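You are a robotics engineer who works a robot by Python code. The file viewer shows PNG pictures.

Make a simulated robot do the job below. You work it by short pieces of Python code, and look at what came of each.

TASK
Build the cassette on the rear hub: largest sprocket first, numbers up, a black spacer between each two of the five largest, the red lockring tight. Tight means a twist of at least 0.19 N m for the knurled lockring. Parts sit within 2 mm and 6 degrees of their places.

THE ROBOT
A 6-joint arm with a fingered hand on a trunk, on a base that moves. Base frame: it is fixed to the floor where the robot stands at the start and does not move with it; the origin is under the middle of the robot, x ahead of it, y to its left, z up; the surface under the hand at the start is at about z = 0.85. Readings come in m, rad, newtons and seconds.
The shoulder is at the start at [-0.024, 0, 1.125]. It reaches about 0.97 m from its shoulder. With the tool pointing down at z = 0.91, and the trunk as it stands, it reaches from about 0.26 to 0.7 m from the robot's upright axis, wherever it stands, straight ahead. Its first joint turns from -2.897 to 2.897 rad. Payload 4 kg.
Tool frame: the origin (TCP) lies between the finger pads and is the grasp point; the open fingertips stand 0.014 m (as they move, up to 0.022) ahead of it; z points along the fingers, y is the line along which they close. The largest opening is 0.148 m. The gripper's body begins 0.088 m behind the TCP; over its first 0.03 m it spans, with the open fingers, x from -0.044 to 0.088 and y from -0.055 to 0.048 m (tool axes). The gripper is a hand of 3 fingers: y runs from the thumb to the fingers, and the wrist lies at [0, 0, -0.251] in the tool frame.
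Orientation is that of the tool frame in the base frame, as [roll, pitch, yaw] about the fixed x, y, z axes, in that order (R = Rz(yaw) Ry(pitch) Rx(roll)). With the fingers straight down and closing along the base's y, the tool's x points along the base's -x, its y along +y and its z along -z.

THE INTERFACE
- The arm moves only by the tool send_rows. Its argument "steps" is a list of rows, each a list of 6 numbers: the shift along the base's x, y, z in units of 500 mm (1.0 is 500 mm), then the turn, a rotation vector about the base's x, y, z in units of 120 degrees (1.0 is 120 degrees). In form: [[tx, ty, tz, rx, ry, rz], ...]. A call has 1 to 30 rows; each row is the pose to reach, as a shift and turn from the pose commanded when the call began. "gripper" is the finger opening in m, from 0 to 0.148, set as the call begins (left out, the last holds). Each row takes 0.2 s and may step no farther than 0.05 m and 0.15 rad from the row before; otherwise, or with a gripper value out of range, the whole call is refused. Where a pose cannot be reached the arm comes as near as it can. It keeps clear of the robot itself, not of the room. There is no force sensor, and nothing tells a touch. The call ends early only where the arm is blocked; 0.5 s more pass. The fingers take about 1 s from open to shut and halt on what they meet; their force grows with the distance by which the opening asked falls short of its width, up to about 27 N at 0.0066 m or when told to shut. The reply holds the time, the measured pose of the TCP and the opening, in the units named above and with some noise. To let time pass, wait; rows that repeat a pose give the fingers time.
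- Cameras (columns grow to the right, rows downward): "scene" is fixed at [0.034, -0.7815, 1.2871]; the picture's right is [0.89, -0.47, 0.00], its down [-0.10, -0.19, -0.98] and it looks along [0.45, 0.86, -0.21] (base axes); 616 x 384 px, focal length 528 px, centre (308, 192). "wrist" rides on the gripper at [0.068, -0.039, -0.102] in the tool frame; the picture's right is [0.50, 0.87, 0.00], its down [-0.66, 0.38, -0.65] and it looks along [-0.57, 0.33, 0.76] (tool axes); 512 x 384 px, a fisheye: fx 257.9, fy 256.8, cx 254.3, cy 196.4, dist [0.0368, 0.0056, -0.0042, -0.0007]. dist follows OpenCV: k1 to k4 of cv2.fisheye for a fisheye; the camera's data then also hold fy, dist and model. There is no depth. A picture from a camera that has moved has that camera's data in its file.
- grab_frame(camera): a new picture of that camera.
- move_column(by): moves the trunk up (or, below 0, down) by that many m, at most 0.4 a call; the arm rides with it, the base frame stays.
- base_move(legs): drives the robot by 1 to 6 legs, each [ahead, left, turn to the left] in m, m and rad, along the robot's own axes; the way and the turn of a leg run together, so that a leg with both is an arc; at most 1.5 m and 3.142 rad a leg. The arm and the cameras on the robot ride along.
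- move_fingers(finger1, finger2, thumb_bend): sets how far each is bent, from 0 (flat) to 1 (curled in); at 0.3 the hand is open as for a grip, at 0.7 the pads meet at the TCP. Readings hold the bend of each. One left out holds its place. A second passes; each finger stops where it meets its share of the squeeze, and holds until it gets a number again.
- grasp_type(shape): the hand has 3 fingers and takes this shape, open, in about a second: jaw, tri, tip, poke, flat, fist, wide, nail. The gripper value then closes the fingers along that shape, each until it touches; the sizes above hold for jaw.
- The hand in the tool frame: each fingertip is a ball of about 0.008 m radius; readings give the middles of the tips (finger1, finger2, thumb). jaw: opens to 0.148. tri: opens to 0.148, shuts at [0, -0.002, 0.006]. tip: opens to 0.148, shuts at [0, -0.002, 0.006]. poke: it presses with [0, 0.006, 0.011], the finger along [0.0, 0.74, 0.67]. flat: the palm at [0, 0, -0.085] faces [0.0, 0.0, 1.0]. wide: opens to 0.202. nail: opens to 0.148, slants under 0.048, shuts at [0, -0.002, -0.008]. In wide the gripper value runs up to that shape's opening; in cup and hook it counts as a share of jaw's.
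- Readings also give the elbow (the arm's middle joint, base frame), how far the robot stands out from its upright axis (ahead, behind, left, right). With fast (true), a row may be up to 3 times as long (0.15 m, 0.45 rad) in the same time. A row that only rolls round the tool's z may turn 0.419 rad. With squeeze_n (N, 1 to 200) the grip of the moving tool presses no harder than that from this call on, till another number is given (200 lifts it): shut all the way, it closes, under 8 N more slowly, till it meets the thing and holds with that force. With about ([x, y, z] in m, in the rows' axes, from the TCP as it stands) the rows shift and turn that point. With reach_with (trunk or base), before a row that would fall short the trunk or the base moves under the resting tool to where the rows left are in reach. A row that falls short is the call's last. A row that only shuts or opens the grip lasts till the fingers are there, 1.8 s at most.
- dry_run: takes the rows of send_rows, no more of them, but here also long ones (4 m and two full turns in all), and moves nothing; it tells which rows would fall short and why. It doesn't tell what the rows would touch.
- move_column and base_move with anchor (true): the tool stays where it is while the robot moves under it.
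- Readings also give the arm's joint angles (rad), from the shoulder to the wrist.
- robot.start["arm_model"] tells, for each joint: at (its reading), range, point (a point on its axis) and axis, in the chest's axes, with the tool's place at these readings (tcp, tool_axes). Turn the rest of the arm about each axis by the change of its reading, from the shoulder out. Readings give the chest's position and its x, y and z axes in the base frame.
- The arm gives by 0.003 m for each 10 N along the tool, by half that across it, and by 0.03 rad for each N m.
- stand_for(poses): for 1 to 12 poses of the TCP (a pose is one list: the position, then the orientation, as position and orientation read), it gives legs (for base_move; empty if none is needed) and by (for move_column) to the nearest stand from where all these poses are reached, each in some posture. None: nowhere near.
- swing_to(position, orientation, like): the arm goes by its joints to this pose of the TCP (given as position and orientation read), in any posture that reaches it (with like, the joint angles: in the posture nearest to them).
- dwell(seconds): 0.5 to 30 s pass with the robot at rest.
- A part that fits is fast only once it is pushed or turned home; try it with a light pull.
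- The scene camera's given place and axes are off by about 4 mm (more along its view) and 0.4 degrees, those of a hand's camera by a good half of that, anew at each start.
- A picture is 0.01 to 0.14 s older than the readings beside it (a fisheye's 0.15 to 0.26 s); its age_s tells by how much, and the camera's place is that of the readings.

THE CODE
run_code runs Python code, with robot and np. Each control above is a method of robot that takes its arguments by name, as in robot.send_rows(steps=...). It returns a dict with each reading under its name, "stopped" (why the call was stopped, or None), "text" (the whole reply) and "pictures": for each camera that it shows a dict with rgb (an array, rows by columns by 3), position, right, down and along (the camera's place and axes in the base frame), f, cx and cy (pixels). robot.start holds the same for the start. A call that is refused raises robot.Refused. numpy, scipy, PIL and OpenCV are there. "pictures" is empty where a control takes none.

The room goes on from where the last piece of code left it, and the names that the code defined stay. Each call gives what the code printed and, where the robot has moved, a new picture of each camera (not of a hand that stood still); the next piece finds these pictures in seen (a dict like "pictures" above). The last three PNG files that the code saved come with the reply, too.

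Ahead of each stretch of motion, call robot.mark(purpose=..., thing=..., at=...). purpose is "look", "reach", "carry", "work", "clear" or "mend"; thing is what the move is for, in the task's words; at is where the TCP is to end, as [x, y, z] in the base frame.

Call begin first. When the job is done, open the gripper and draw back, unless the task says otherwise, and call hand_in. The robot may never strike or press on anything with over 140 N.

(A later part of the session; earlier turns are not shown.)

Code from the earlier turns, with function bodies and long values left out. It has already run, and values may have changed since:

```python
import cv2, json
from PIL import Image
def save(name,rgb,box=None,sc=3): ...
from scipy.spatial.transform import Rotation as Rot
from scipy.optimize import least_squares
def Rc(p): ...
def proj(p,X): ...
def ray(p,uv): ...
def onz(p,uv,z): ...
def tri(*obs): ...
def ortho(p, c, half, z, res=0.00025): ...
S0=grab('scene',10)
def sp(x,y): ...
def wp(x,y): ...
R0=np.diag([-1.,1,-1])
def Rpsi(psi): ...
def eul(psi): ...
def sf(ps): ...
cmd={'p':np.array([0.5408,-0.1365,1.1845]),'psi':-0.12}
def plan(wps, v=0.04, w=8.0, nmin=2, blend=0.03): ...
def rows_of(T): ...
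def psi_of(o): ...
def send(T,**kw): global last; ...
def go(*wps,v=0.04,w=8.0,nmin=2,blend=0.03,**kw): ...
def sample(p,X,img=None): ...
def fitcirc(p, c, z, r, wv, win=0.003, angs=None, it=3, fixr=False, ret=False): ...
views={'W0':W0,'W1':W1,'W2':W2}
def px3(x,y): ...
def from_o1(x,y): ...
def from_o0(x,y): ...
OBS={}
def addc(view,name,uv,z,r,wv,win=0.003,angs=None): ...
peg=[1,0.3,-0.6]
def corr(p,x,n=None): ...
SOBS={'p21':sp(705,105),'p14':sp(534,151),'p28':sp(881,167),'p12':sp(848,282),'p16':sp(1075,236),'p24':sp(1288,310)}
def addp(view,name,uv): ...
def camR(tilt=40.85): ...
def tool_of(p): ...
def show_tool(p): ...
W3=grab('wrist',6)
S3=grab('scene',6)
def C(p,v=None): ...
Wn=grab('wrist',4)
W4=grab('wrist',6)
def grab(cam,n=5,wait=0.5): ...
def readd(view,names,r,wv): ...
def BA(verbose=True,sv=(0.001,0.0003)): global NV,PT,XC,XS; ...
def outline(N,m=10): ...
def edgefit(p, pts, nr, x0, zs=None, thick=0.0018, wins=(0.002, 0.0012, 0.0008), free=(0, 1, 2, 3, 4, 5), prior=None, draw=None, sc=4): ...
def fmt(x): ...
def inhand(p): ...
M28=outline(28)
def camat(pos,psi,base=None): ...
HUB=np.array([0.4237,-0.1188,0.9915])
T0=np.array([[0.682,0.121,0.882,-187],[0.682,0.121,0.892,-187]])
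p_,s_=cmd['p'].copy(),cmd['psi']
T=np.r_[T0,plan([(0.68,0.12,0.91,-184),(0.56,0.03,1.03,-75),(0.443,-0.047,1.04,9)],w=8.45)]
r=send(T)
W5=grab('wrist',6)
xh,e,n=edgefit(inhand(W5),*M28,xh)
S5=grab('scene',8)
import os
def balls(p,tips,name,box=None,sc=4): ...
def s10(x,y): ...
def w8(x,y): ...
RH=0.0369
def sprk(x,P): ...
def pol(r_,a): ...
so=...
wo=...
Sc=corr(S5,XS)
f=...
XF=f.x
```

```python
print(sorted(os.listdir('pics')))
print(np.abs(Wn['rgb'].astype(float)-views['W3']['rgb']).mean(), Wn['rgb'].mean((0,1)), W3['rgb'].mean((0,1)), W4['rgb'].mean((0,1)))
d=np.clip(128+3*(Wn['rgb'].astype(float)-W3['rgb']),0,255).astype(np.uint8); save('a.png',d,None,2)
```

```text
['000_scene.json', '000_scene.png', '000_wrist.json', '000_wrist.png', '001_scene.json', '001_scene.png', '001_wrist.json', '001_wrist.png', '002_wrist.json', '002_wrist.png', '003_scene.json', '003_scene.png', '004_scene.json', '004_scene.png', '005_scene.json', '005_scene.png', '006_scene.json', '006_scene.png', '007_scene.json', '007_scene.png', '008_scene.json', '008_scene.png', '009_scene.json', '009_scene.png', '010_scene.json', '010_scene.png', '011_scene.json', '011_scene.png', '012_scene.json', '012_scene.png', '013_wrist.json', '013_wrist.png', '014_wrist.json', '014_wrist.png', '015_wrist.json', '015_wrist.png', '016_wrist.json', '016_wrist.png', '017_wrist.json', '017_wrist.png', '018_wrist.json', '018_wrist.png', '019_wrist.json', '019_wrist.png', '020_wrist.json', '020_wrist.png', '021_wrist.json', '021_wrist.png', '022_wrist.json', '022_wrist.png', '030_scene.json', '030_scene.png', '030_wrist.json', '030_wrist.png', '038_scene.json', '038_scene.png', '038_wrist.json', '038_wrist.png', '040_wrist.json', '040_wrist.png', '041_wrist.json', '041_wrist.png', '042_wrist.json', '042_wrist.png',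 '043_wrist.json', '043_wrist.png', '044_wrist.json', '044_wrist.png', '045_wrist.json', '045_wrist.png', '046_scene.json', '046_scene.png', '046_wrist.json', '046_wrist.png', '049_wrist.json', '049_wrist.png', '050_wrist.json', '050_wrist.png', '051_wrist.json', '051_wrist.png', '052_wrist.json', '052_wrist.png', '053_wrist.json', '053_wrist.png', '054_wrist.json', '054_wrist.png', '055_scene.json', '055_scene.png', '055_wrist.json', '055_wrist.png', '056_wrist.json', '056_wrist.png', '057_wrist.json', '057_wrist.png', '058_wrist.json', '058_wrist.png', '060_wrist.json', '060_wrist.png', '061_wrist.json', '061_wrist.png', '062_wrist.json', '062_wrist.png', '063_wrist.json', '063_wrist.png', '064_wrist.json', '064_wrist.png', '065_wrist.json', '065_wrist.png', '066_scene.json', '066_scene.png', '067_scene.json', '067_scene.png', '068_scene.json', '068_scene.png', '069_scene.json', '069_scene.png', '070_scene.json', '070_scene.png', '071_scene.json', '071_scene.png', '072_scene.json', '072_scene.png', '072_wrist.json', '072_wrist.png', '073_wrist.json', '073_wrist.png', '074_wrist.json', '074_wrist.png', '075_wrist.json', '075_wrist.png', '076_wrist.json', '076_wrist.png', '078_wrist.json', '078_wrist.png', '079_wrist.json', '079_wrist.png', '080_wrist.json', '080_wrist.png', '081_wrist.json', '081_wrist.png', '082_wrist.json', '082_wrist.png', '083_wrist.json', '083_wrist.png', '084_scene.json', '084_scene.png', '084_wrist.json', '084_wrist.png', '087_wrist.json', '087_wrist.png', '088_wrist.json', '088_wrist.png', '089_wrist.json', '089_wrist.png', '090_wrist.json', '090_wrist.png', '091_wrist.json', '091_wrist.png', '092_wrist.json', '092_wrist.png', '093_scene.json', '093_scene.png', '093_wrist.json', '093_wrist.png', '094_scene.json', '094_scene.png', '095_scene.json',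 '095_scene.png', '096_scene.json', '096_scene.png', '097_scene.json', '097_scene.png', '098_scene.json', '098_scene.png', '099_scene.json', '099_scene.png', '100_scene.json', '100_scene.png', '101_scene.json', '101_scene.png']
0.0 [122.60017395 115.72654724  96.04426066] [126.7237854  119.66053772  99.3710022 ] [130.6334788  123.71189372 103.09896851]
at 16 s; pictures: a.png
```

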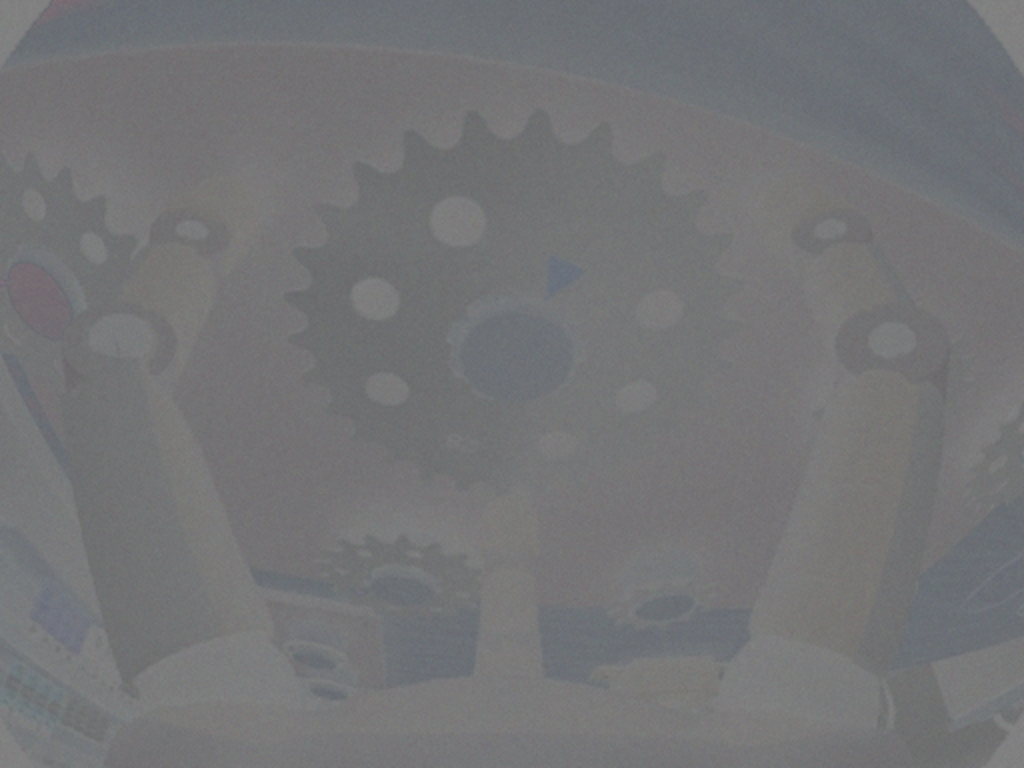

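```python
A=np.array(Image.open('pics/084_scene.png').convert('RGB'))
save('a.png',np.hstack([S3['rgb'][228:298,345:435],A[228:298,345:435]]),None,9)
save('b.png',np.vstack([W3['rgb'][70:290,20:490],W4['rgb'][70:290,20:490]]),None,3)
```

```text
at 16 s; pictures: a.png, b.png
```

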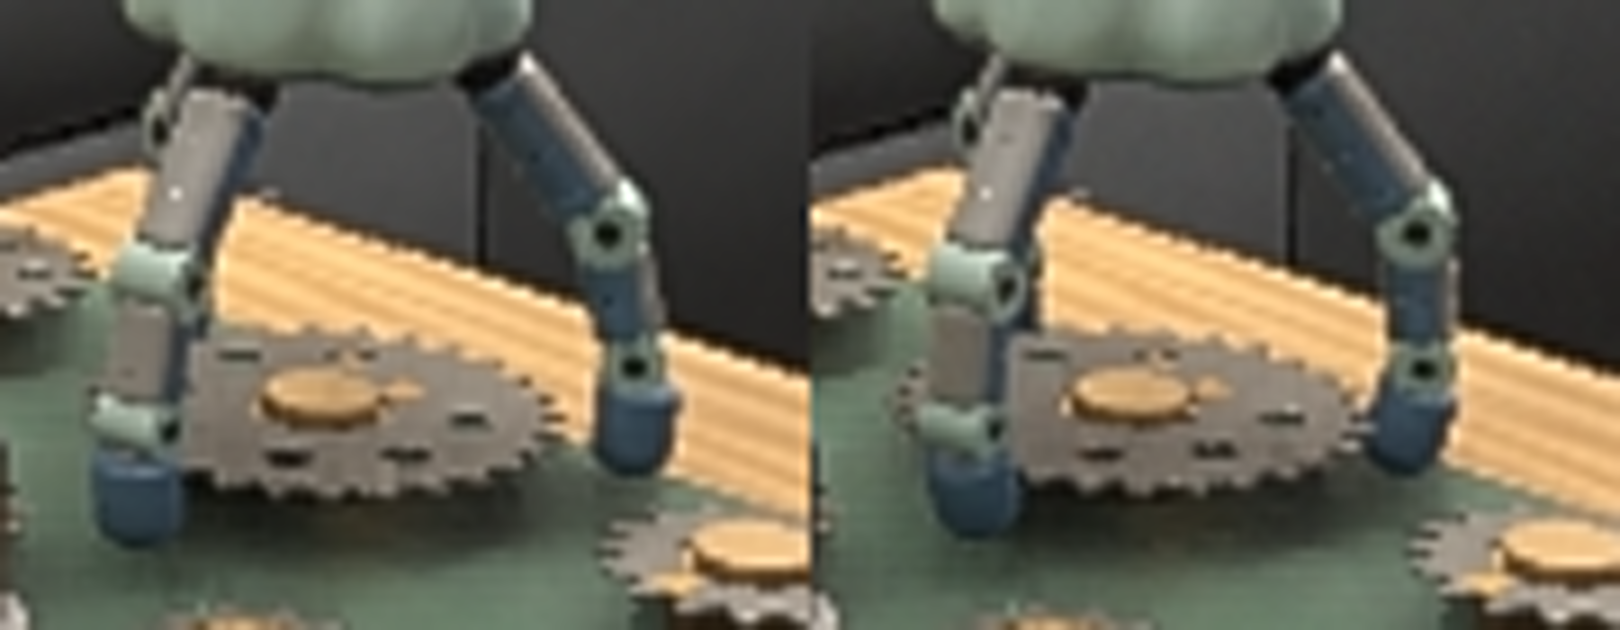

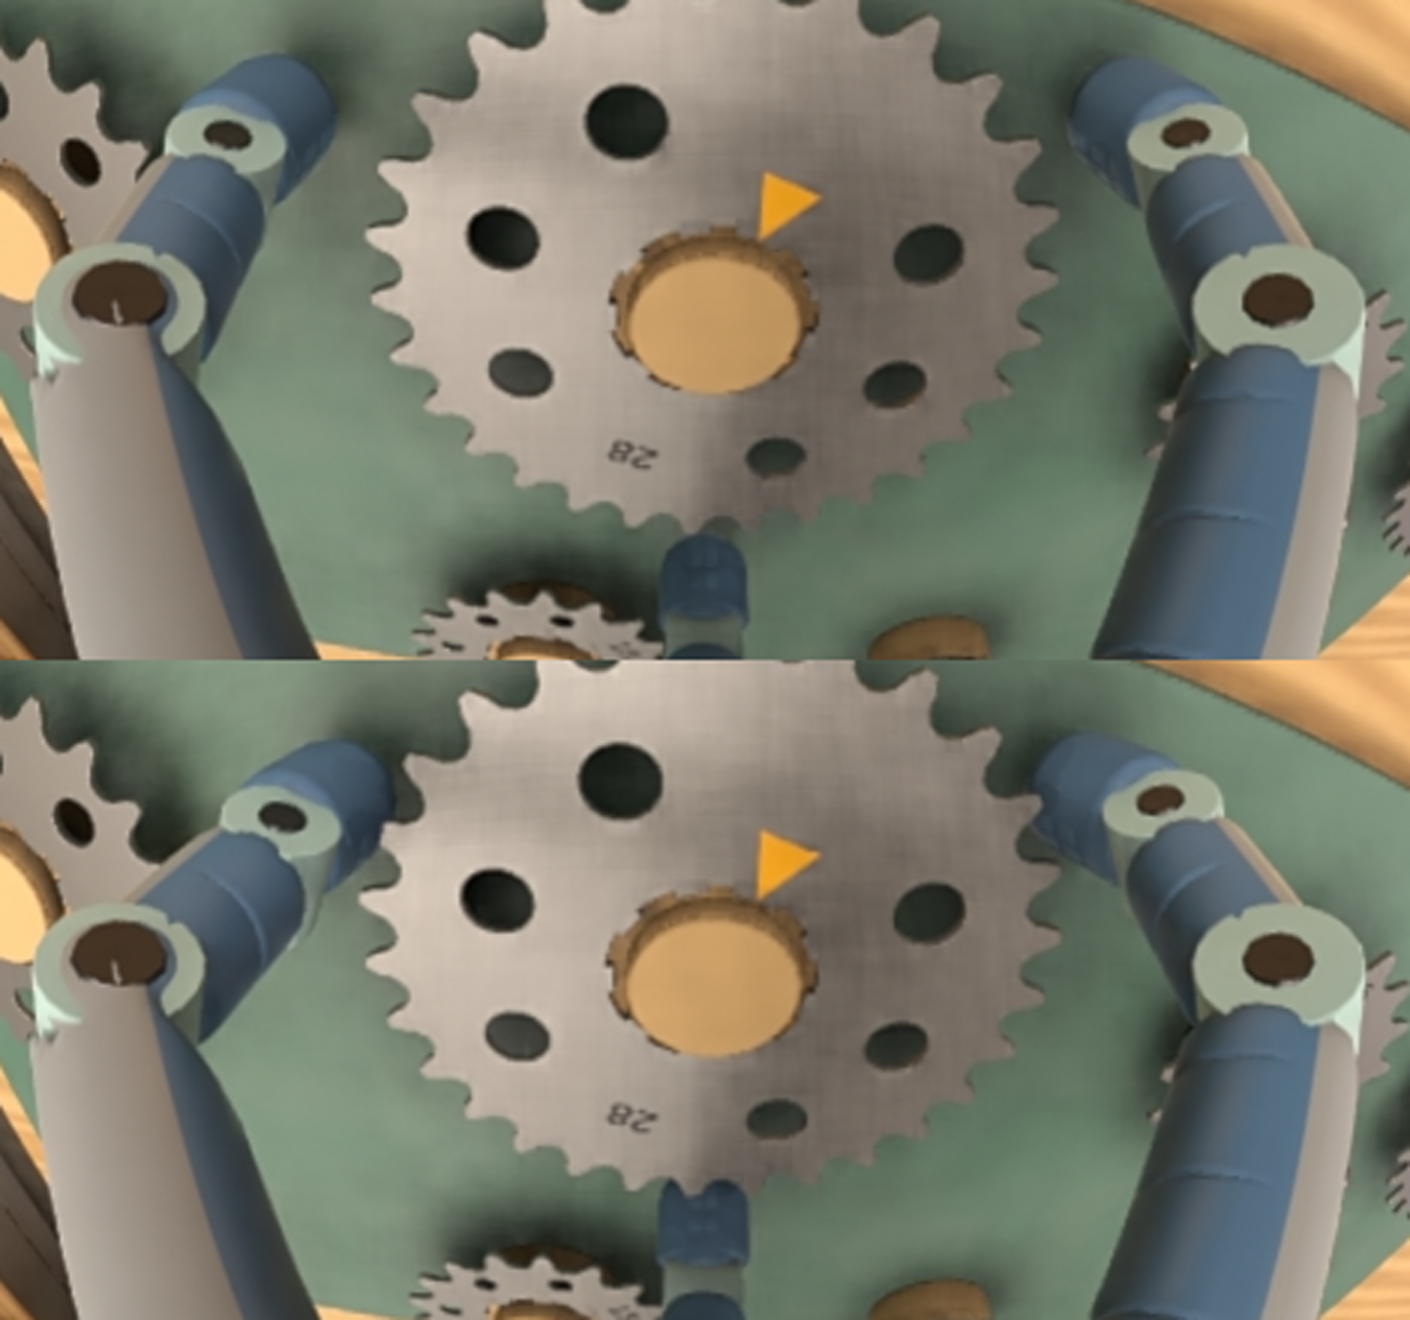

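```python
save('a.png',S5['rgb'][175:255,280:360],None,12)
save('b.png',S0['rgb'][80:170,255:370],None,10)
views['W5']=W5
for nm,o in [('sc2',(255,317)),('sc5',(1222,246)),('sc6',(1040,490)),('sc4',(1394,399)),('lock',(393,470))]: addp('W5',nm,px3(*o))
for nm,o in [('p18',(895,635)),('p21',(940,819))]: addc('W5',nm,px3(*o),0.8788,0.014,peg)
for nm,o5,o0 in [('spA',(1257,350),(1068,280)),('spB',(1138,495),(986,442)),('spC',(1240,555),(1115,498)),('spD',(1349,430),None)]:
    addc('W5',nm,px3(*o5),0.878,0.013,peg,0.002)
    if o0: addc('W0',nm,wp(*o0),0.878,0.013,peg,0.002)
SOBS['spC']=sp(346,199);SOBS['spD']=sp(213,238)
addc('W5','axle',px3(500,140),1.002,0.0045,[1,1,1],0.0012); addc('W0','axle',wp(389,151),1.002,0.0045,[1,1,1],0.0015)
BA()
```

```text
W5 p18 [0.5447 0.1133] 0.014 0.17
W5 p21 [0.6416 0.2547] 0.0141 0.36
W5 spA [0.3371 0.1195] 0.0142 0.1
W0 spA [0.3409 0.1244] 0.0143 0.19
W5 spB [0.4151 0.1386] 0.0141 0.14
W0 spB [0.4192 0.142 ] 0.0141 0.17
W5 spC [0.3968 0.2112] 0.0141 0.18
W0 spC [0.4023 0.2147] 0.0141 0.16
W5 spD [0.3188 0.1923] 0.0141 0.14
W5 axle [ 0.4256 -0.1226] 0.0043 0.08
W0 axle [ 0.4223 -0.1202] 0.0039 0.07
wrist rot deg [0.18  0.015 0.186] pos mm [1.19 1.73 2.21] sd [0.08  0.122 0.146] [0.7  1.55 1.75]
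scene [-0.358  0.178 -0.13 ] [ 1.26 -4.15 -3.87]
W0 rms px 0.13 [ 3.65 -1.73 -0.71  1.12 -0.88  0.3 ]
W1 rms px 0.12 [ 3.94  0.07 -1.71  0.01 -0.71 -0.25]
W2 rms px 0.06 [  5.06   0.04 -20.78   0.39  -0.25  -0.2 ]
W3 rms px 0.08 [ 0.34 -0.16 -1.86  0.   -0.    0.14]
W5 rms px 0.15 [-1.13  0.38 21.77 -0.23  0.42 -0.16]
S rms px 0.29 
{'axle': [0.4259, -0.1196, 1.0044], 'h1': [0.7104, 0.143, 0.8753], 'h2': [0.6848, 0.1547, 0.8753], 'h3': [0.6583, 0.145, 0.8753], 'h4': [0.6565, 0.093, 0.8753], 'h5': [0.6822, 0.0814, 0.8753], 'h6': [0.7085, 0.0912, 0.8753], 'lock': [0.6053, -0.1199, 0.8842], 'p12': [0.5782, -0.0032, 0.8795], 'p14': [0.5239, 0.2292, 0.8797], 'p16': [0.7126, -0.0083, 0.8789], 'p18': [0.5511, 0.1134, 0.8791], 'p21': [0.6517, 0.2547, 0.8785], 'p24': [0.7395, -0.1253, 0.8798], 'p28': [0.6835, 0.118, 0.879], 'sc1': [0.4794, 0.261, 0.8586], 'sc2': [0.5893, -0.2086, 0.8603], 'sc3': [0.806, -0.1591, 0.8587], 'sc4': [0.2948, 0.2189, 0.8583], 'sc5': [0.3256, 0.0867, 0.8583], 'sc6': [0.4547, 0.116, 0.859], 'sc7': [0.6959, 0.3104, 0.8583], 'spA': [0.344, 0.1229, 0.8786], 'spB': [0.4221, 0.1415, 0.8777], 'spC': [0.4051, 0.2131, 0.8787], 'spD': [0.3269, 0.1961, 0.8781]}
at 16 s; pictures: a.png, b.png
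```

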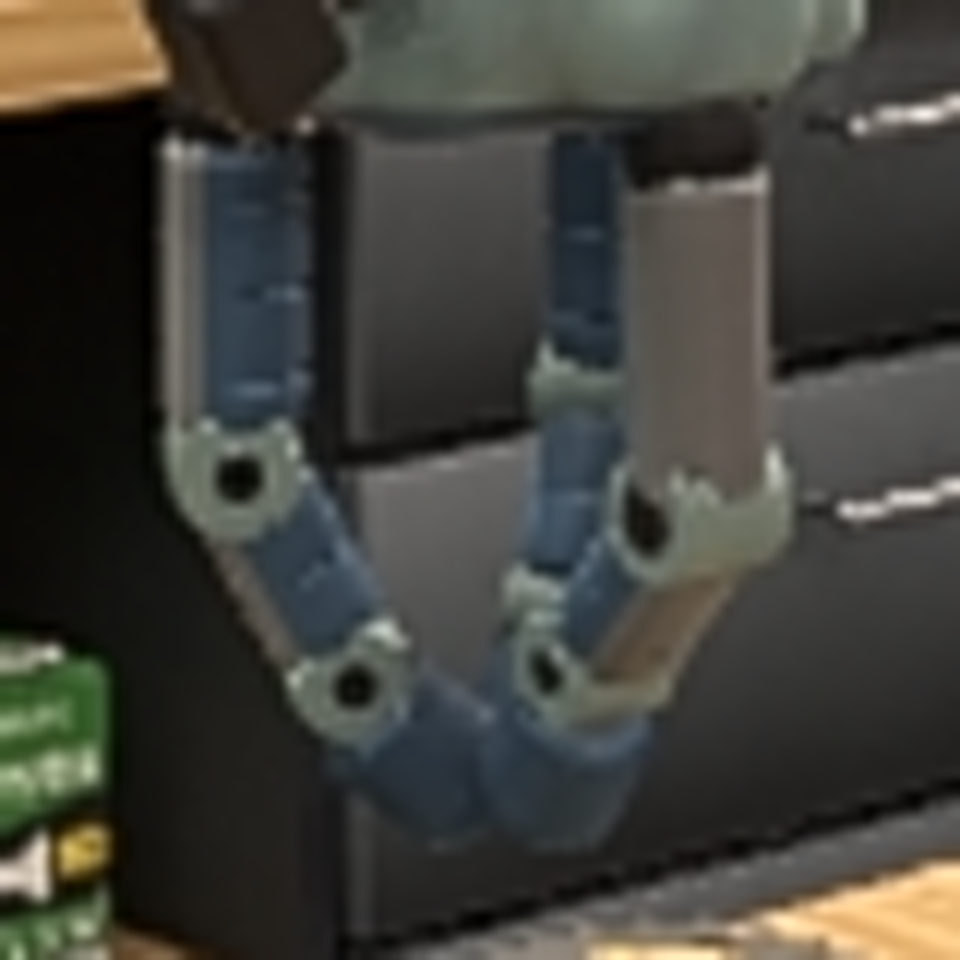

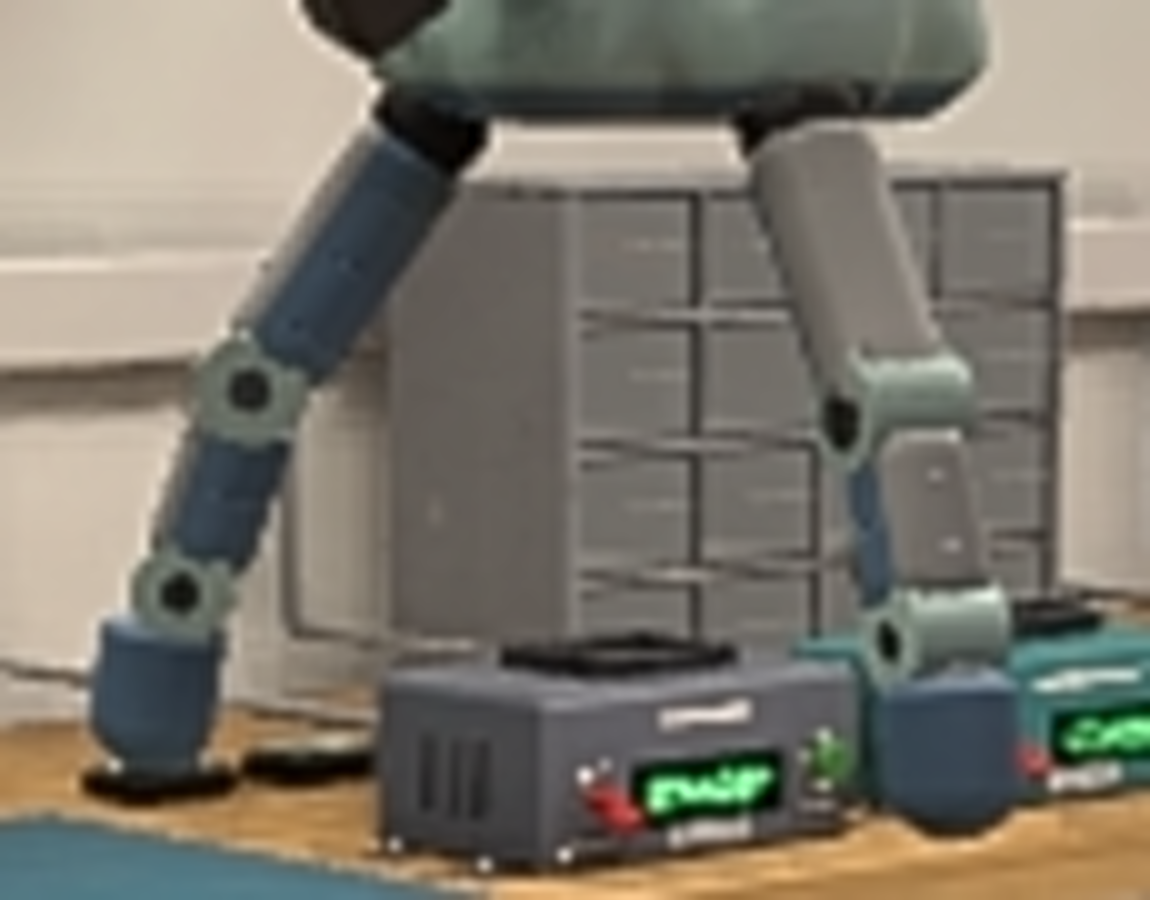

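```python
cmd['t']=np.zeros(2)
def Rfull(psi,t): return Rot.from_rotvec(np.radians([t[0],t[1],0])).as_matrix()@Rpsi(psi)
def cur(): return np.r_[cmd['p'],cmd['psi'],cmd['t']]
def pad6(q): q=list(q); return q+[0,0][:6-len(q)]
def plan(wps,v=0.04,w=8.0,nmin=2,blend=0.03,start=None):
    P=np.array([cur() if start is None else pad6(start)]+[pad6(q) for q in wps],float)
    sc=np.array([1,1,1,v/w,v/w,v/w]); Q=P*sc; pts=[Q[0]]
    for i in range(1,len(Q)-1):
        a,b,c=Q[i-1],Q[i],Q[i+1]; la,lc=np.linalg.norm(b-a),np.linalg.norm(c-b); ra,rc=min(blend,la*.45),min(blend,lc*.45)
        A=b+(a-b)/la*ra; C_=b+(c-b)/lc*rc
        for t in np.linspace(0,1,12): pts.append((1-t)**2*A+2*t*(1-t)*b+t*t*C_)
    pts.append(Q[-1]); pts=np.array(pts); d=np.diff(pts,axis=0)
    L=np.r_[0,np.cumsum(np.maximum(np.linalg.norm(d[:,:3],axis=1),np.linalg.norm(d[:,3:],axis=1))+1e-9)]
    for n in range(nmin,200):
        k=np.arange(n)+.5; sp_=np.minimum(1,np.minimum(k,n-k)/1.8)
        if L[-1]/sp_.sum()<=v: break
    u=np.cumsum(sp_)/sp_.sum()*L[-1]
    return np.stack([np.interp(u,L,pts[:,j]) for j in range(6)],1)/sc
def rows_of(T):
    out=[]; Rb=Rfull(cmd['psi'],cmd['t']); prev=np.zeros(3)
    for t in T:
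        t=np.array(pad6(t)); rv=Rot.from_matrix(Rfull(t[3],t[4:])@Rb.T).as_rotvec(); a=np.linalg.norm(rv)
        if a>1e-6:
            alt=rv/a*(a-2*np.pi)
            if np.linalg.norm(alt-prev)<np.linalg.norm(rv-prev): rv=alt
        prev=rv; out.append([float(x) for x in np.r_[(t[:3]-cmd['p'])/0.5,np.degrees(rv)/120]])
    return out
def send(T,**kw):
    global last
    T=np.array([pad6(t) for t in T],float)
    for i in range(0,len(T),30):
        t=T[i:i+30]; r=robot.send_rows(steps=rows_of(t),**kw); kw={}
        cmd['p']=t[-1,:3].copy(); cmd['psi']=float(t[-1,3]); cmd['t']=t[-1,4:].copy(); last=r
        if r['stopped']: print('STOPPED',r['text']); break
    tp=np.array(r['fingertips'])
    print('t',r['t'],'n',len(T),'cmd',cur().round(4),'| pos',r['position'],'psi',round(psi_of(r['orientation']),2),'w',r['width'],'q7',r['joint angles'][-1]); print('  tip r',(np.hypot(tp[:,0],tp[:,1])*1e3).round(1),'z',(tp[:,2]*1e3).round(1),r['bend'])
    return r
def go(*wps,v=0.04,w=8.0,nmin=2,blend=0.03,**kw): return send(plan(wps,v,w,nmin,blend),**kw)
def grip(g,**kw): return send([cur()],gripper=g,**kw)
Sc=corr(S5,XS); W5c=C(W5,'W5')
f=least_squares(lambda x:np.r_[np.ravel([proj(Sc,sprk(x,P))-u for P,u in so]),np.ravel([proj(W5c,sprk(x,P))-u for P,u in wo])],XF,x_scale=[.01,.01,.01,.1,.1,.1],loss='soft_l1'); XF=f.x; print(fmt(XF),np.abs(f.fun).mean())
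def bore_grasp(X,psi=54,dz=0.0):
    t=np.degrees(X[4:6]); R=Rfull(psi,t); nrm=-R[:,2]
    return X[:3]+R[:,1]*0.0426+nrm*(0.006-0.0009+dz),t,nrm
G,tt,nrm=bore_grasp(XF); print(G,tt)
robot.mark(purpose='mend',thing='largest sprocket (28), fallen on the tray',at=[float(x) for x in G])
r=go((0.55,0.025,1.0,35,tt[0]/2,tt[1]/2),(*(G+nrm*0.035),54,*tt),gripper=0.064)
W6=grab('wrist',5); show_tool(W6)
x,e,n=edgefit(C(W6),*M28,XF+[0,0,0,np.radians(1.3),0,0],wins=(0.003,0.002,0.0012,0.0008),draw='b.png'); print(fmt(x),e,n)
save('a.png',W6['rgb'],None,3)
```

```text
xyz [0.6381 0.042  0.8721] yaw 47.10 tilt [-6.73  8.58] 0.179311471969946
[0.60453533 0.06779133 0.87928773] [-6.72931623  8.5807081 ]
t 18.5 n 9 cmd [ 0.6097  0.0719  0.9137 54.     -6.7293  8.5807] | pos [0.6106, 0.0703, 0.9145] psi 54.41 w 0.0632 q7 -2.129
  tip r [40.1 40.3 39.6] z [5.5 6.  5.7] [0.53, 0.53, 0.53]
  cam-tool [0.6096 0.0716 0.9128] psi 54.36 z axis [-0.1505 -0.119  -0.9814] minus cmd mm [-0.1 -0.3 -0.9]
xyz [0.6378 0.0455 0.8714] yaw 48.35 tilt [-6.51  8.58] 0.13676824301426732 277
at 18 s; pictures: scene, wrist, b.png, a.png
```

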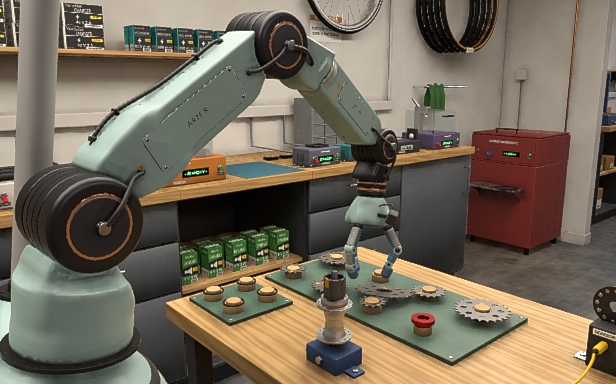

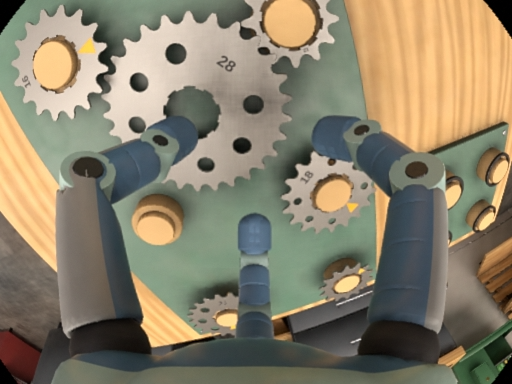

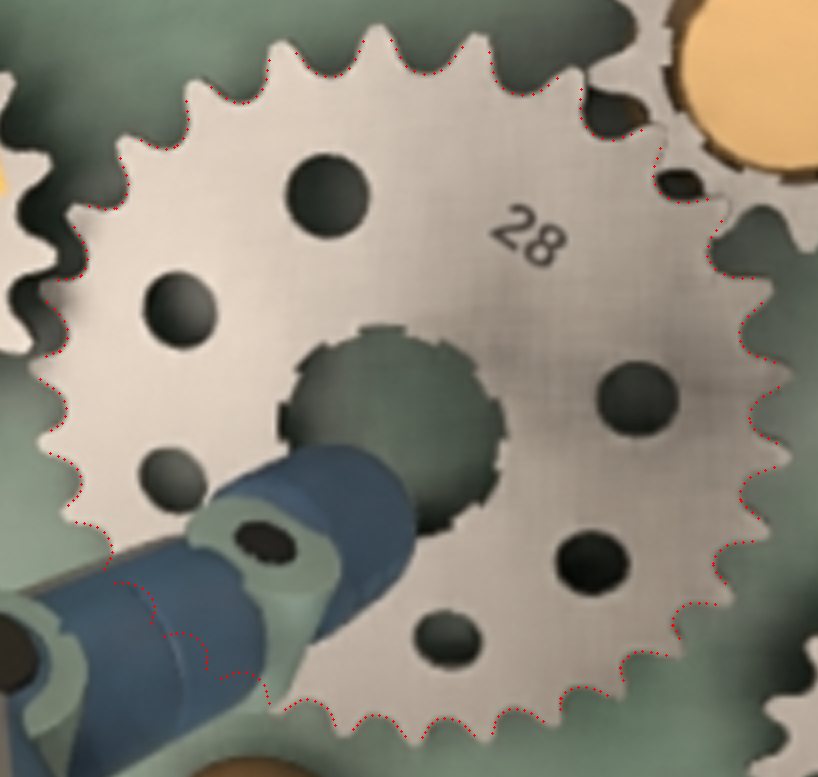

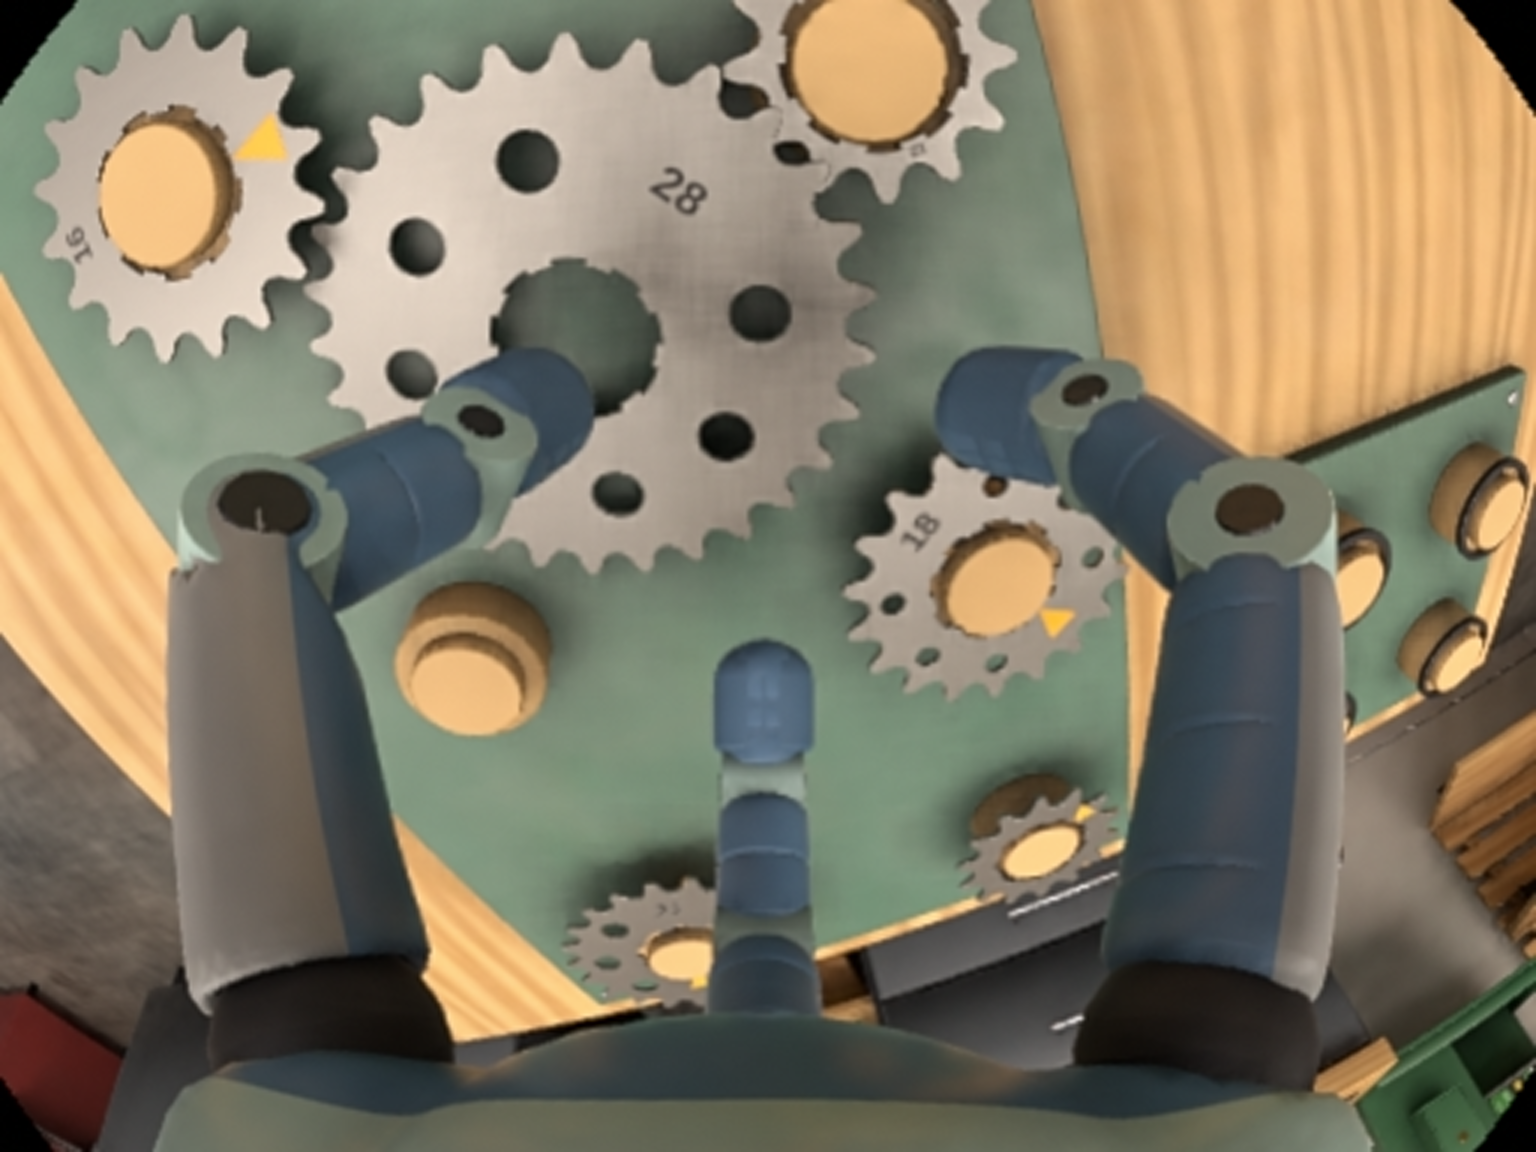

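```python
def rolled(p,a):
    t,R=tool_of(p); M=Rot.from_rotvec(-R[:,2]*a).as_matrix(); q=dict(p); q['position']=t+M@(np.array(p['position'])-t)
    for k in('right','down','along'): q[k]=M@np.array(p[k])
    return q
views['W6']=W6
for nm,o in [('p16',(158,196)),('p12',(869,60)),('p28',(467,690)),('p18',(996,588)),('p14',(1041,851))]: addc('W6',nm,px3(*o),0.879,0.014,peg,0.002)
addp('W6','sc5',px3(1511,398))
def BA(verbose=True,sv=(0.001,0.0003)):
    global XC,XS,PT,NV
    vs=list(views); names=sorted({n for v,n in OBS}); names=[n for n in names if sum((v,n) in OBS for v in vs)+(n in SOBS)>=2]
    X0=[tri(*([(views[v],OBS[(v,n)][0]) for v in vs if (v,n) in OBS]+([(S0,SOBS[n])] if n in SOBS else [])))[0] for n in names]
    idx={v:[i for i,n in enumerate(names) if (v,n) in OBS] for v in vs}; uv={v:np.array([OBS[(v,names[i])][0] for i in idx[v]]) for v in vs}
    si=[i for i,n in enumerate(names) if n in SOBS]; suv=np.array([SOBS[names[i]] for i in si]); nv=len(vs)
    hi=[names.index(h) for h in ['h1','h2','h3','h4','h5','h6']]; pi_=[names.index(h) for h in ['p28','p24','p21','p18','p16']]
    def res(x,det=False):
        N=x[12:12+7*nv].reshape(nv,7); X=x[12+7*nv:].reshape(-1,3); out=[]
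        for j,v in enumerate(vs): out.append(((proj(corr(rolled(views[v],N[j,6]),x[:6],N[j]),X[idx[v]])-uv[v])/0.2).ravel())
        out.append(((proj(corr(S0,x[6:12]),X[si])-suv)/0.3).ravel())
        if det: return out
        out+= [x[:3]/0.004,x[3:6]/0.002,x[6:9]/0.008,x[9:12]/0.006,(X[hi,2]-X[hi,2].mean())/0.0001,(X[pi_,2]-X[pi_,2].mean())/0.0003]
        for j,v in enumerate(vs): k=3 if v=='W0' else 1; out+=[N[j,:3]/(sv[0]*k),N[j,3:6]/(sv[1]*k),N[j,6:]/0.02]
        return np.concatenate(out)
    f=least_squares(res,np.r_[np.zeros(12+7*nv),np.ravel(X0)],loss='soft_l1',f_scale=2,x_scale=0.001)
    XC=f.x[:6];XS=f.x[6:12];NV=dict(zip(vs,f.x[12:12+7*nv].reshape(nv,7)));PT=dict(zip(names,f.x[12+7*nv:].reshape(-1,3)))
    sd=np.sqrt(np.diag(np.linalg.inv(f.jac.T@f.jac)))
    print('wrist rot deg',np.degrees(XC[:3]).round(3),'pos mm',(XC[3:]*1e3).round(2),'sd',np.degrees(sd[:3]).round(3),(sd[3:6]*1e3).round(2));print('scene',np.degrees(XS[:3]).round(3),(XS[3:]*1e3).round(2))
    for v,o in zip(vs+['S'],res(f.x,True)): print(v,'rms px',round(np.sqrt(np.mean(o**2))*(.3 if v=='S' else .2),2),((NV[v][:6]*1e3).round(2),'roll',np.degrees(NV[v][6]).round(2)) if v in NV else '')
    if verbose: print({n:PT[n].round(4).tolist() for n in names})
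def C(p,v=None,roll=0):
    if v: return corr(rolled(p,NV[v][6]),XC,NV[v])
    return corr(rolled(p,np.radians(roll)),XC)
BA()
XF,e,n=edgefit(C(W6,'W6'),*M28,x,wins=(0.003,0.002,0.0012,0.0008)); print(fmt(XF),e,n)
xh,e,n=edgefit(inhand(W6),*M28,[0,-0.043,-0.04,XF[3]-np.radians(53.2),0,0],wins=(0.004,0.003,0.002,0.0012,0.0008)); print('rel. to hand',fmt(xh),e,n)
balls(W6,last['fingertips'],'a.png',(100,80,420,280),4)
```

```text
W6 p16 [ 0.7124 -0.009 ] 0.0138 0.08
W6 p12 [ 0.5772 -0.0035] 0.014 0.07
W6 p28 [0.6839 0.1179] 0.0138 0.14
W6 p18 [0.5511 0.1141] 0.0139 0.08
W6 p14 [0.5248 0.2316] 0.0141 0.17
wrist rot deg [0.252 0.013 0.129] pos mm [0.3  0.04 2.21] sd [0.061 0.144 0.166] [0.45 1.15 1.54]
scene [-0.507  0.368 -0.144] [ 3.35 -0.76 -7.5 ]
W0 rms px 0.12 (array([ 1.53, -2.14,  0.33,  0.7 , -0.24,  0.83]), 'roll', np.float64(0.33))
W1 rms px 0.11 (array([ 1.48,  0.31,  0.17,  0.07, -0.21, -0.09]), 'roll', np.float64(0.4))
W2 rms px 0.05 (array([ 1.7 ,  0.16, -0.57,  0.41, -0.75,  0.09]), 'roll', np.float64(1.51))
W3 rms px 0.05 (array([-0.74, -0.13,  0.55, -0.51,  1.11,  0.05]), 'roll', np.float64(0.56))
W5 rms px 0.15 (array([-1.84,  0.52, -0.28, -0.07,  0.56, -0.01]), 'roll', np.float64(-1.08))
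W6 rms px 0.07 (array([ 0.63,  0.14, -0.12, -0.03, -0.24, -0.12]), 'roll', np.float64(0.46))
S rms px 0.28 
{'axle': [0.4252, -0.1196, 1.0025], 'h1': [0.7102, 0.1458, 0.8737], 'h2': [0.6844, 0.1574, 0.8737], 'h3': [0.6578, 0.1475, 0.8736], 'h4': [0.6562, 0.0952, 0.8737], 'h5': [0.6822, 0.0837, 0.8737], 'h6': [0.7086, 0.0937, 0.8736], 'lock': [0.6055, -0.1191, 0.8821], 'p12': [0.5779, -0.0021, 0.8777], 'p14': [0.523, 0.2322, 0.8781], 'p16': [0.7128, -0.0064, 0.8773], 'p18': [0.5504, 0.1151, 0.8776], 'p21': [0.6509, 0.2572, 0.8774], 'p24': [0.7408, -0.1238, 0.8774], 'p28': [0.6833, 0.1205, 0.8774], 'sc1': [0.4778, 0.2632, 0.8573], 'sc2': [0.5898, -0.2081, 0.8578], 'sc3': [0.8074, -0.1574, 0.8562], 'sc4': [0.2927, 0.2203, 0.8568], 'sc5': [0.3241, 0.0872, 0.857], 'sc6': [0.4535, 0.1173, 0.8575], 'sc7': [0.6948, 0.3135, 0.8575], 'spA': [0.3423, 0.1239, 0.8771], 'spB': [0.4207, 0.1429, 0.8761], 'spC': [0.4034, 0.2148, 0.8773], 'spD': [0.325, 0.1974, 0.8766]}
xyz [0.6385 0.0441 0.8702] yaw 48.76 tilt [-6.47  8.61] 0.13683161195428903 277
rel. to hand xyz [ 0.0024 -0.0415 -0.0406] yaw -5.75 tilt [ 0.2  -0.38] 0.13684887236118634 277
at 18 s; pictures: a.png
```

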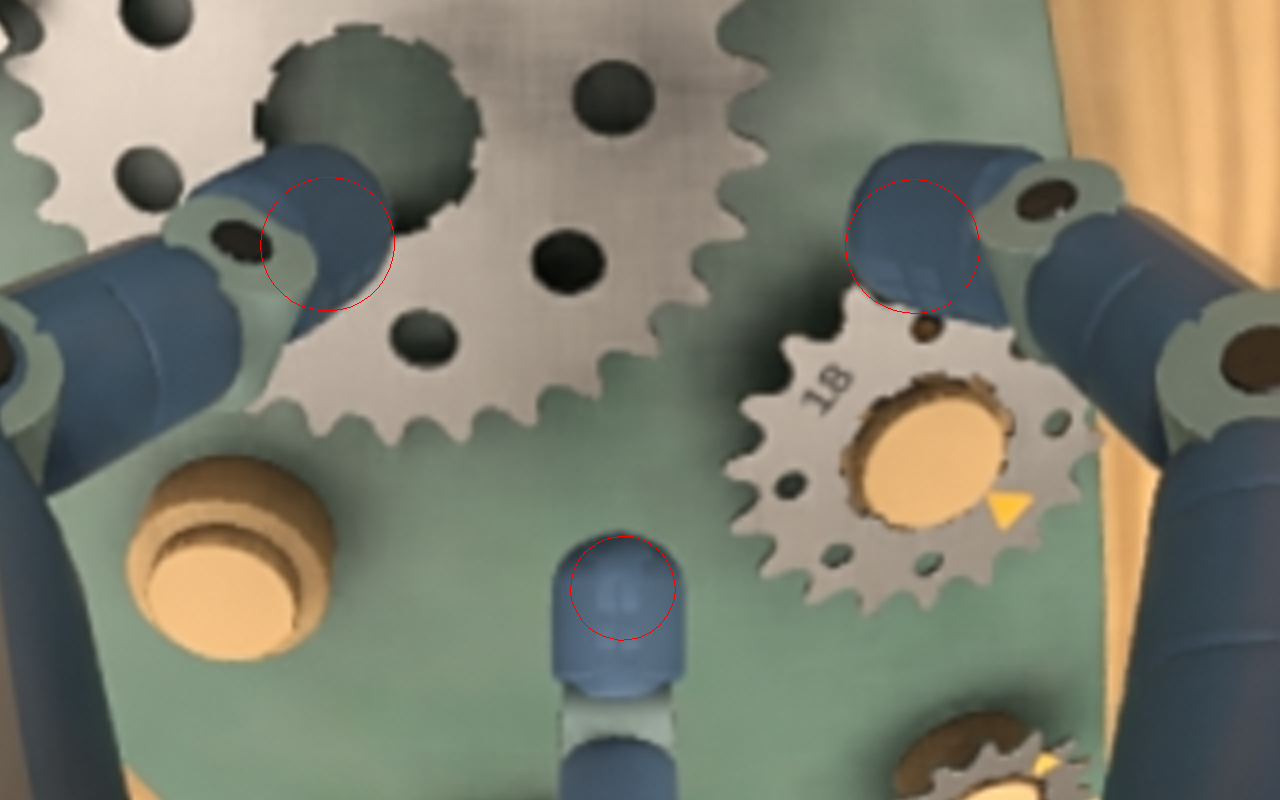

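```python
def rel(d,rot=(0,0,0)):
    # pose after a shift d and a turn (deg) in the hand's own upright frame
    H=Rfull(cmd['psi'],cmd['t'])@R0.T; p=cmd['p']+H@np.array(d); H2=H@Rot.from_rotvec(np.radians(rot)).as_matrix()
    z=H2[:,2]; ax=np.cross([0,0,1],z); t=ax/ (np.linalg.norm(ax)+1e-12)*np.arcsin(np.linalg.norm(ax)); M=Rot.from_rotvec(-t).as_matrix()@H2
    ps=np.degrees(np.arctan2(M[1,0],M[0,0])); ps+=360*round((cmd['psi']+rot[2]-ps)/360)
    return np.r_[p,ps,np.degrees(t[:2])]
r=go(rel((0.0024,0.001,-0.015),(2,0,0)),rel((0.0024,0.001,-0.0358),(2,0,0)),v=0.014,blend=0.008)
W7=grab('wrist',5); show_tool(W7)
xh,e,n=edgefit(inhand(W7),*M28,[0,-0.0426,-0.004,np.radians(-5.75),np.radians(-2),0],wins=(0.004,0.003,0.002,0.0012,0.0008)); print('rel. to hand',fmt(xh),e,n)
balls(W7,last['fingertips'],'a.png',(60,40,420,280),4)
S7=grab('scene',5); save('b.png',S7['rgb'],(325,235,455,325),10)
```

```text
t 19.7 n 5 cmd [ 0.605   0.0702  0.8781 53.8163 -5.5411 10.2034] | pos [0.6049, 0.0688, 0.8803] psi 54.18 w 0.0632 q7 -2.152
  tip r [40.1 40.3 39.6] z [5.5 6.  5.7] [0.53, 0.53, 0.53]
  cam-tool [0.6055 0.0692 0.8787] psi 54.22 z axis [-0.1752 -0.0938 -0.9801] minus cmd mm [ 0.6 -1.   0.6]
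rel. to hand xyz [-0.0003 -0.0429 -0.0075] yaw -5.54 tilt [-1.81 -0.13] 0.14337886775261807 279
at 20 s; pictures: scene, wrist, a.png, b.png
```

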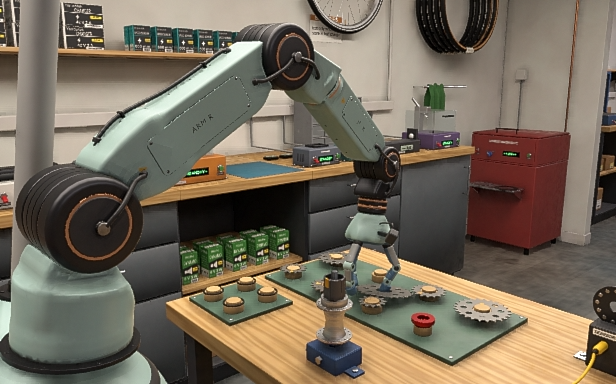

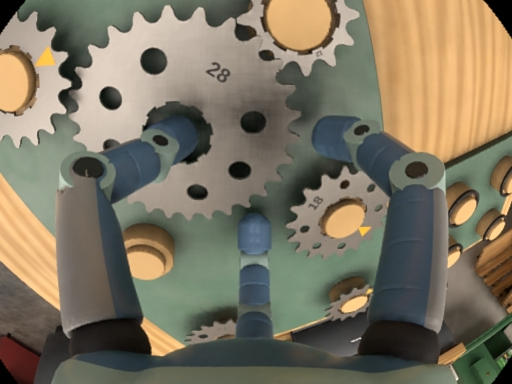

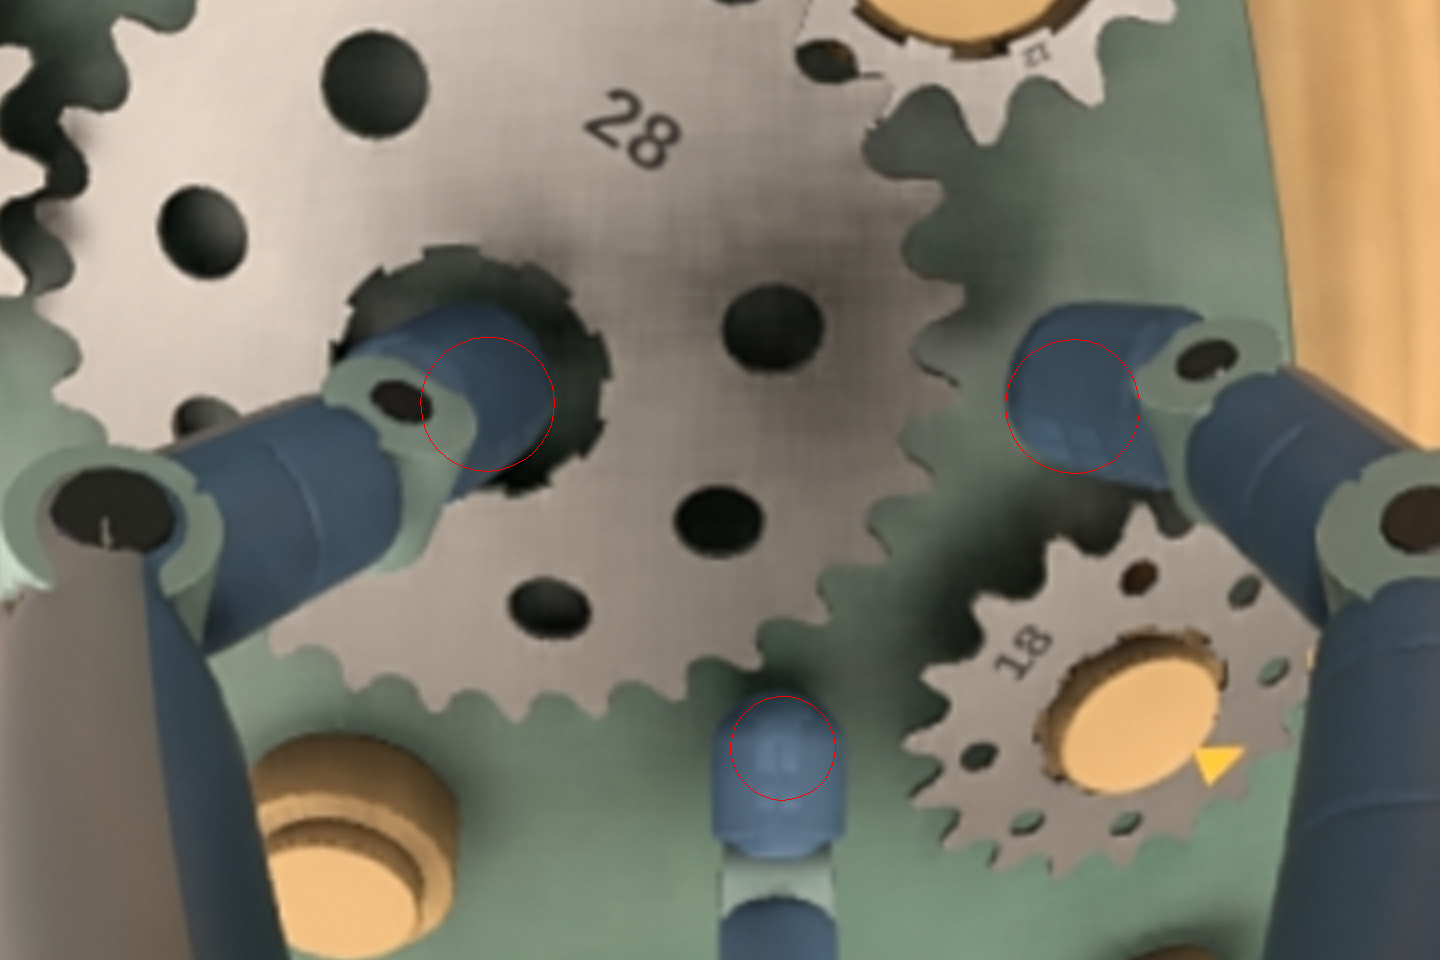

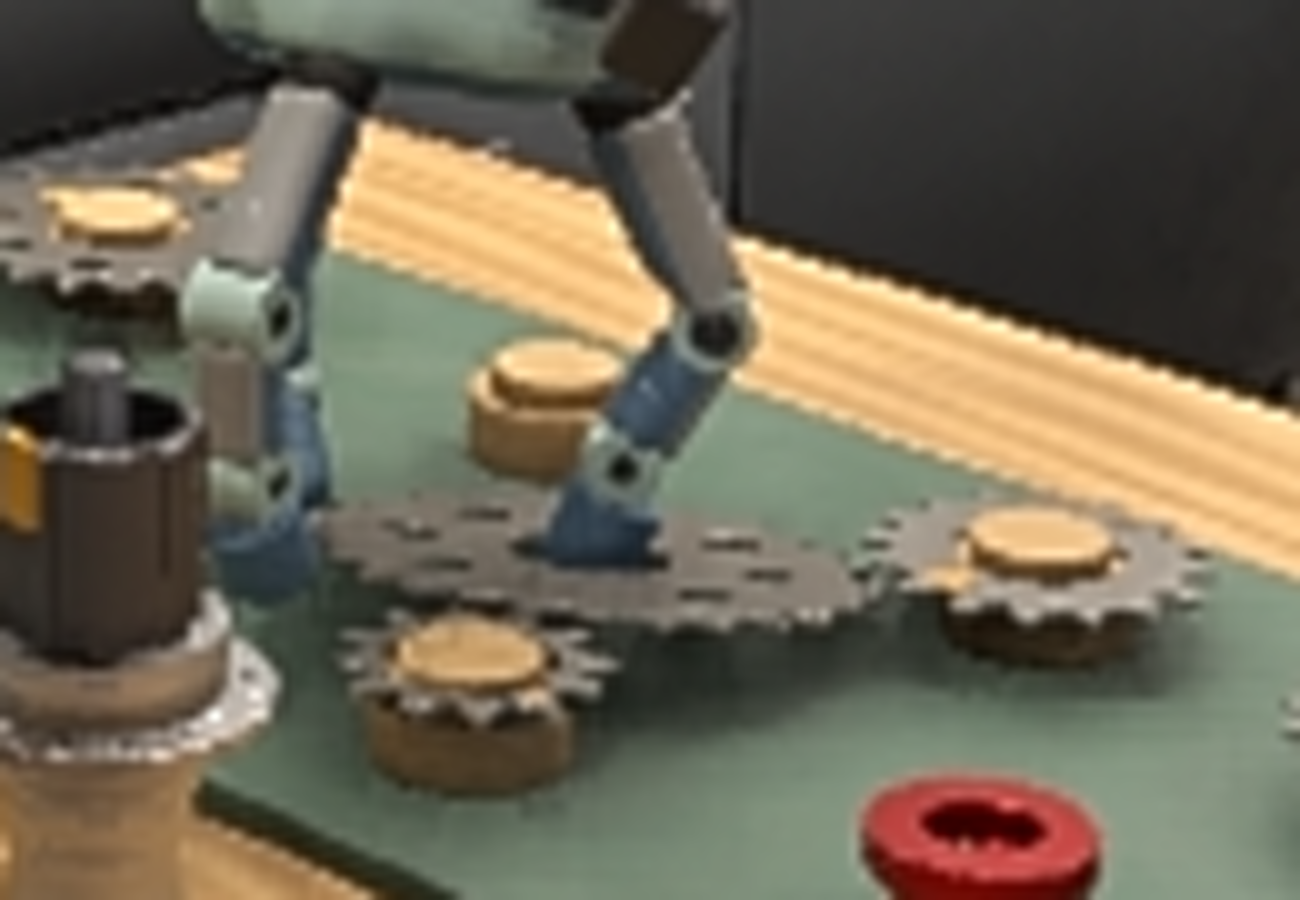

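```python
x,e,n=edgefit(C(W7),*M28,XF,wins=(0.004,0.003,0.002,0.0012,0.0008)); print('world',fmt(x),e,n)
r=robot.dwell(seconds=0.5); print(r['t'],r['position'],r['orientation'])
W8=grab('wrist',5,0); show_tool(W8)
x,e,n=edgefit(C(W8),*M28,XF,wins=(0.004,0.003,0.002,0.0012,0.0008)); print('world',fmt(x),e,n)
xh,e,n=edgefit(inhand(W8),*M28,xh,wins=(0.004,0.003,0.002,0.0012,0.0008)); print('rel. to hand',fmt(xh),e,n)
```

```text
world xyz [0.6383 0.0427 0.8678] yaw 48.38 tilt [-6.38  8.56] 0.14337435363403722 279
20.2 [0.6049, 0.0688, 0.8803] [3.053, -0.18, -2.196]
  cam-tool [0.6056 0.0692 0.8788] psi 54.21 z axis [-0.1749 -0.0939 -0.9801] minus cmd mm [ 0.6 -1.   0.7]
world xyz [0.6392 0.0429 0.8706] yaw 48.39 tilt [-6.37  8.61] 0.14181769458416937 273
rel. to hand xyz [-0.0001 -0.0432 -0.0046] yaw -5.52 tilt [-1.75 -0.1 ] 0.1418178231546556 273
at 20 s; pictures: scene, wrist
```

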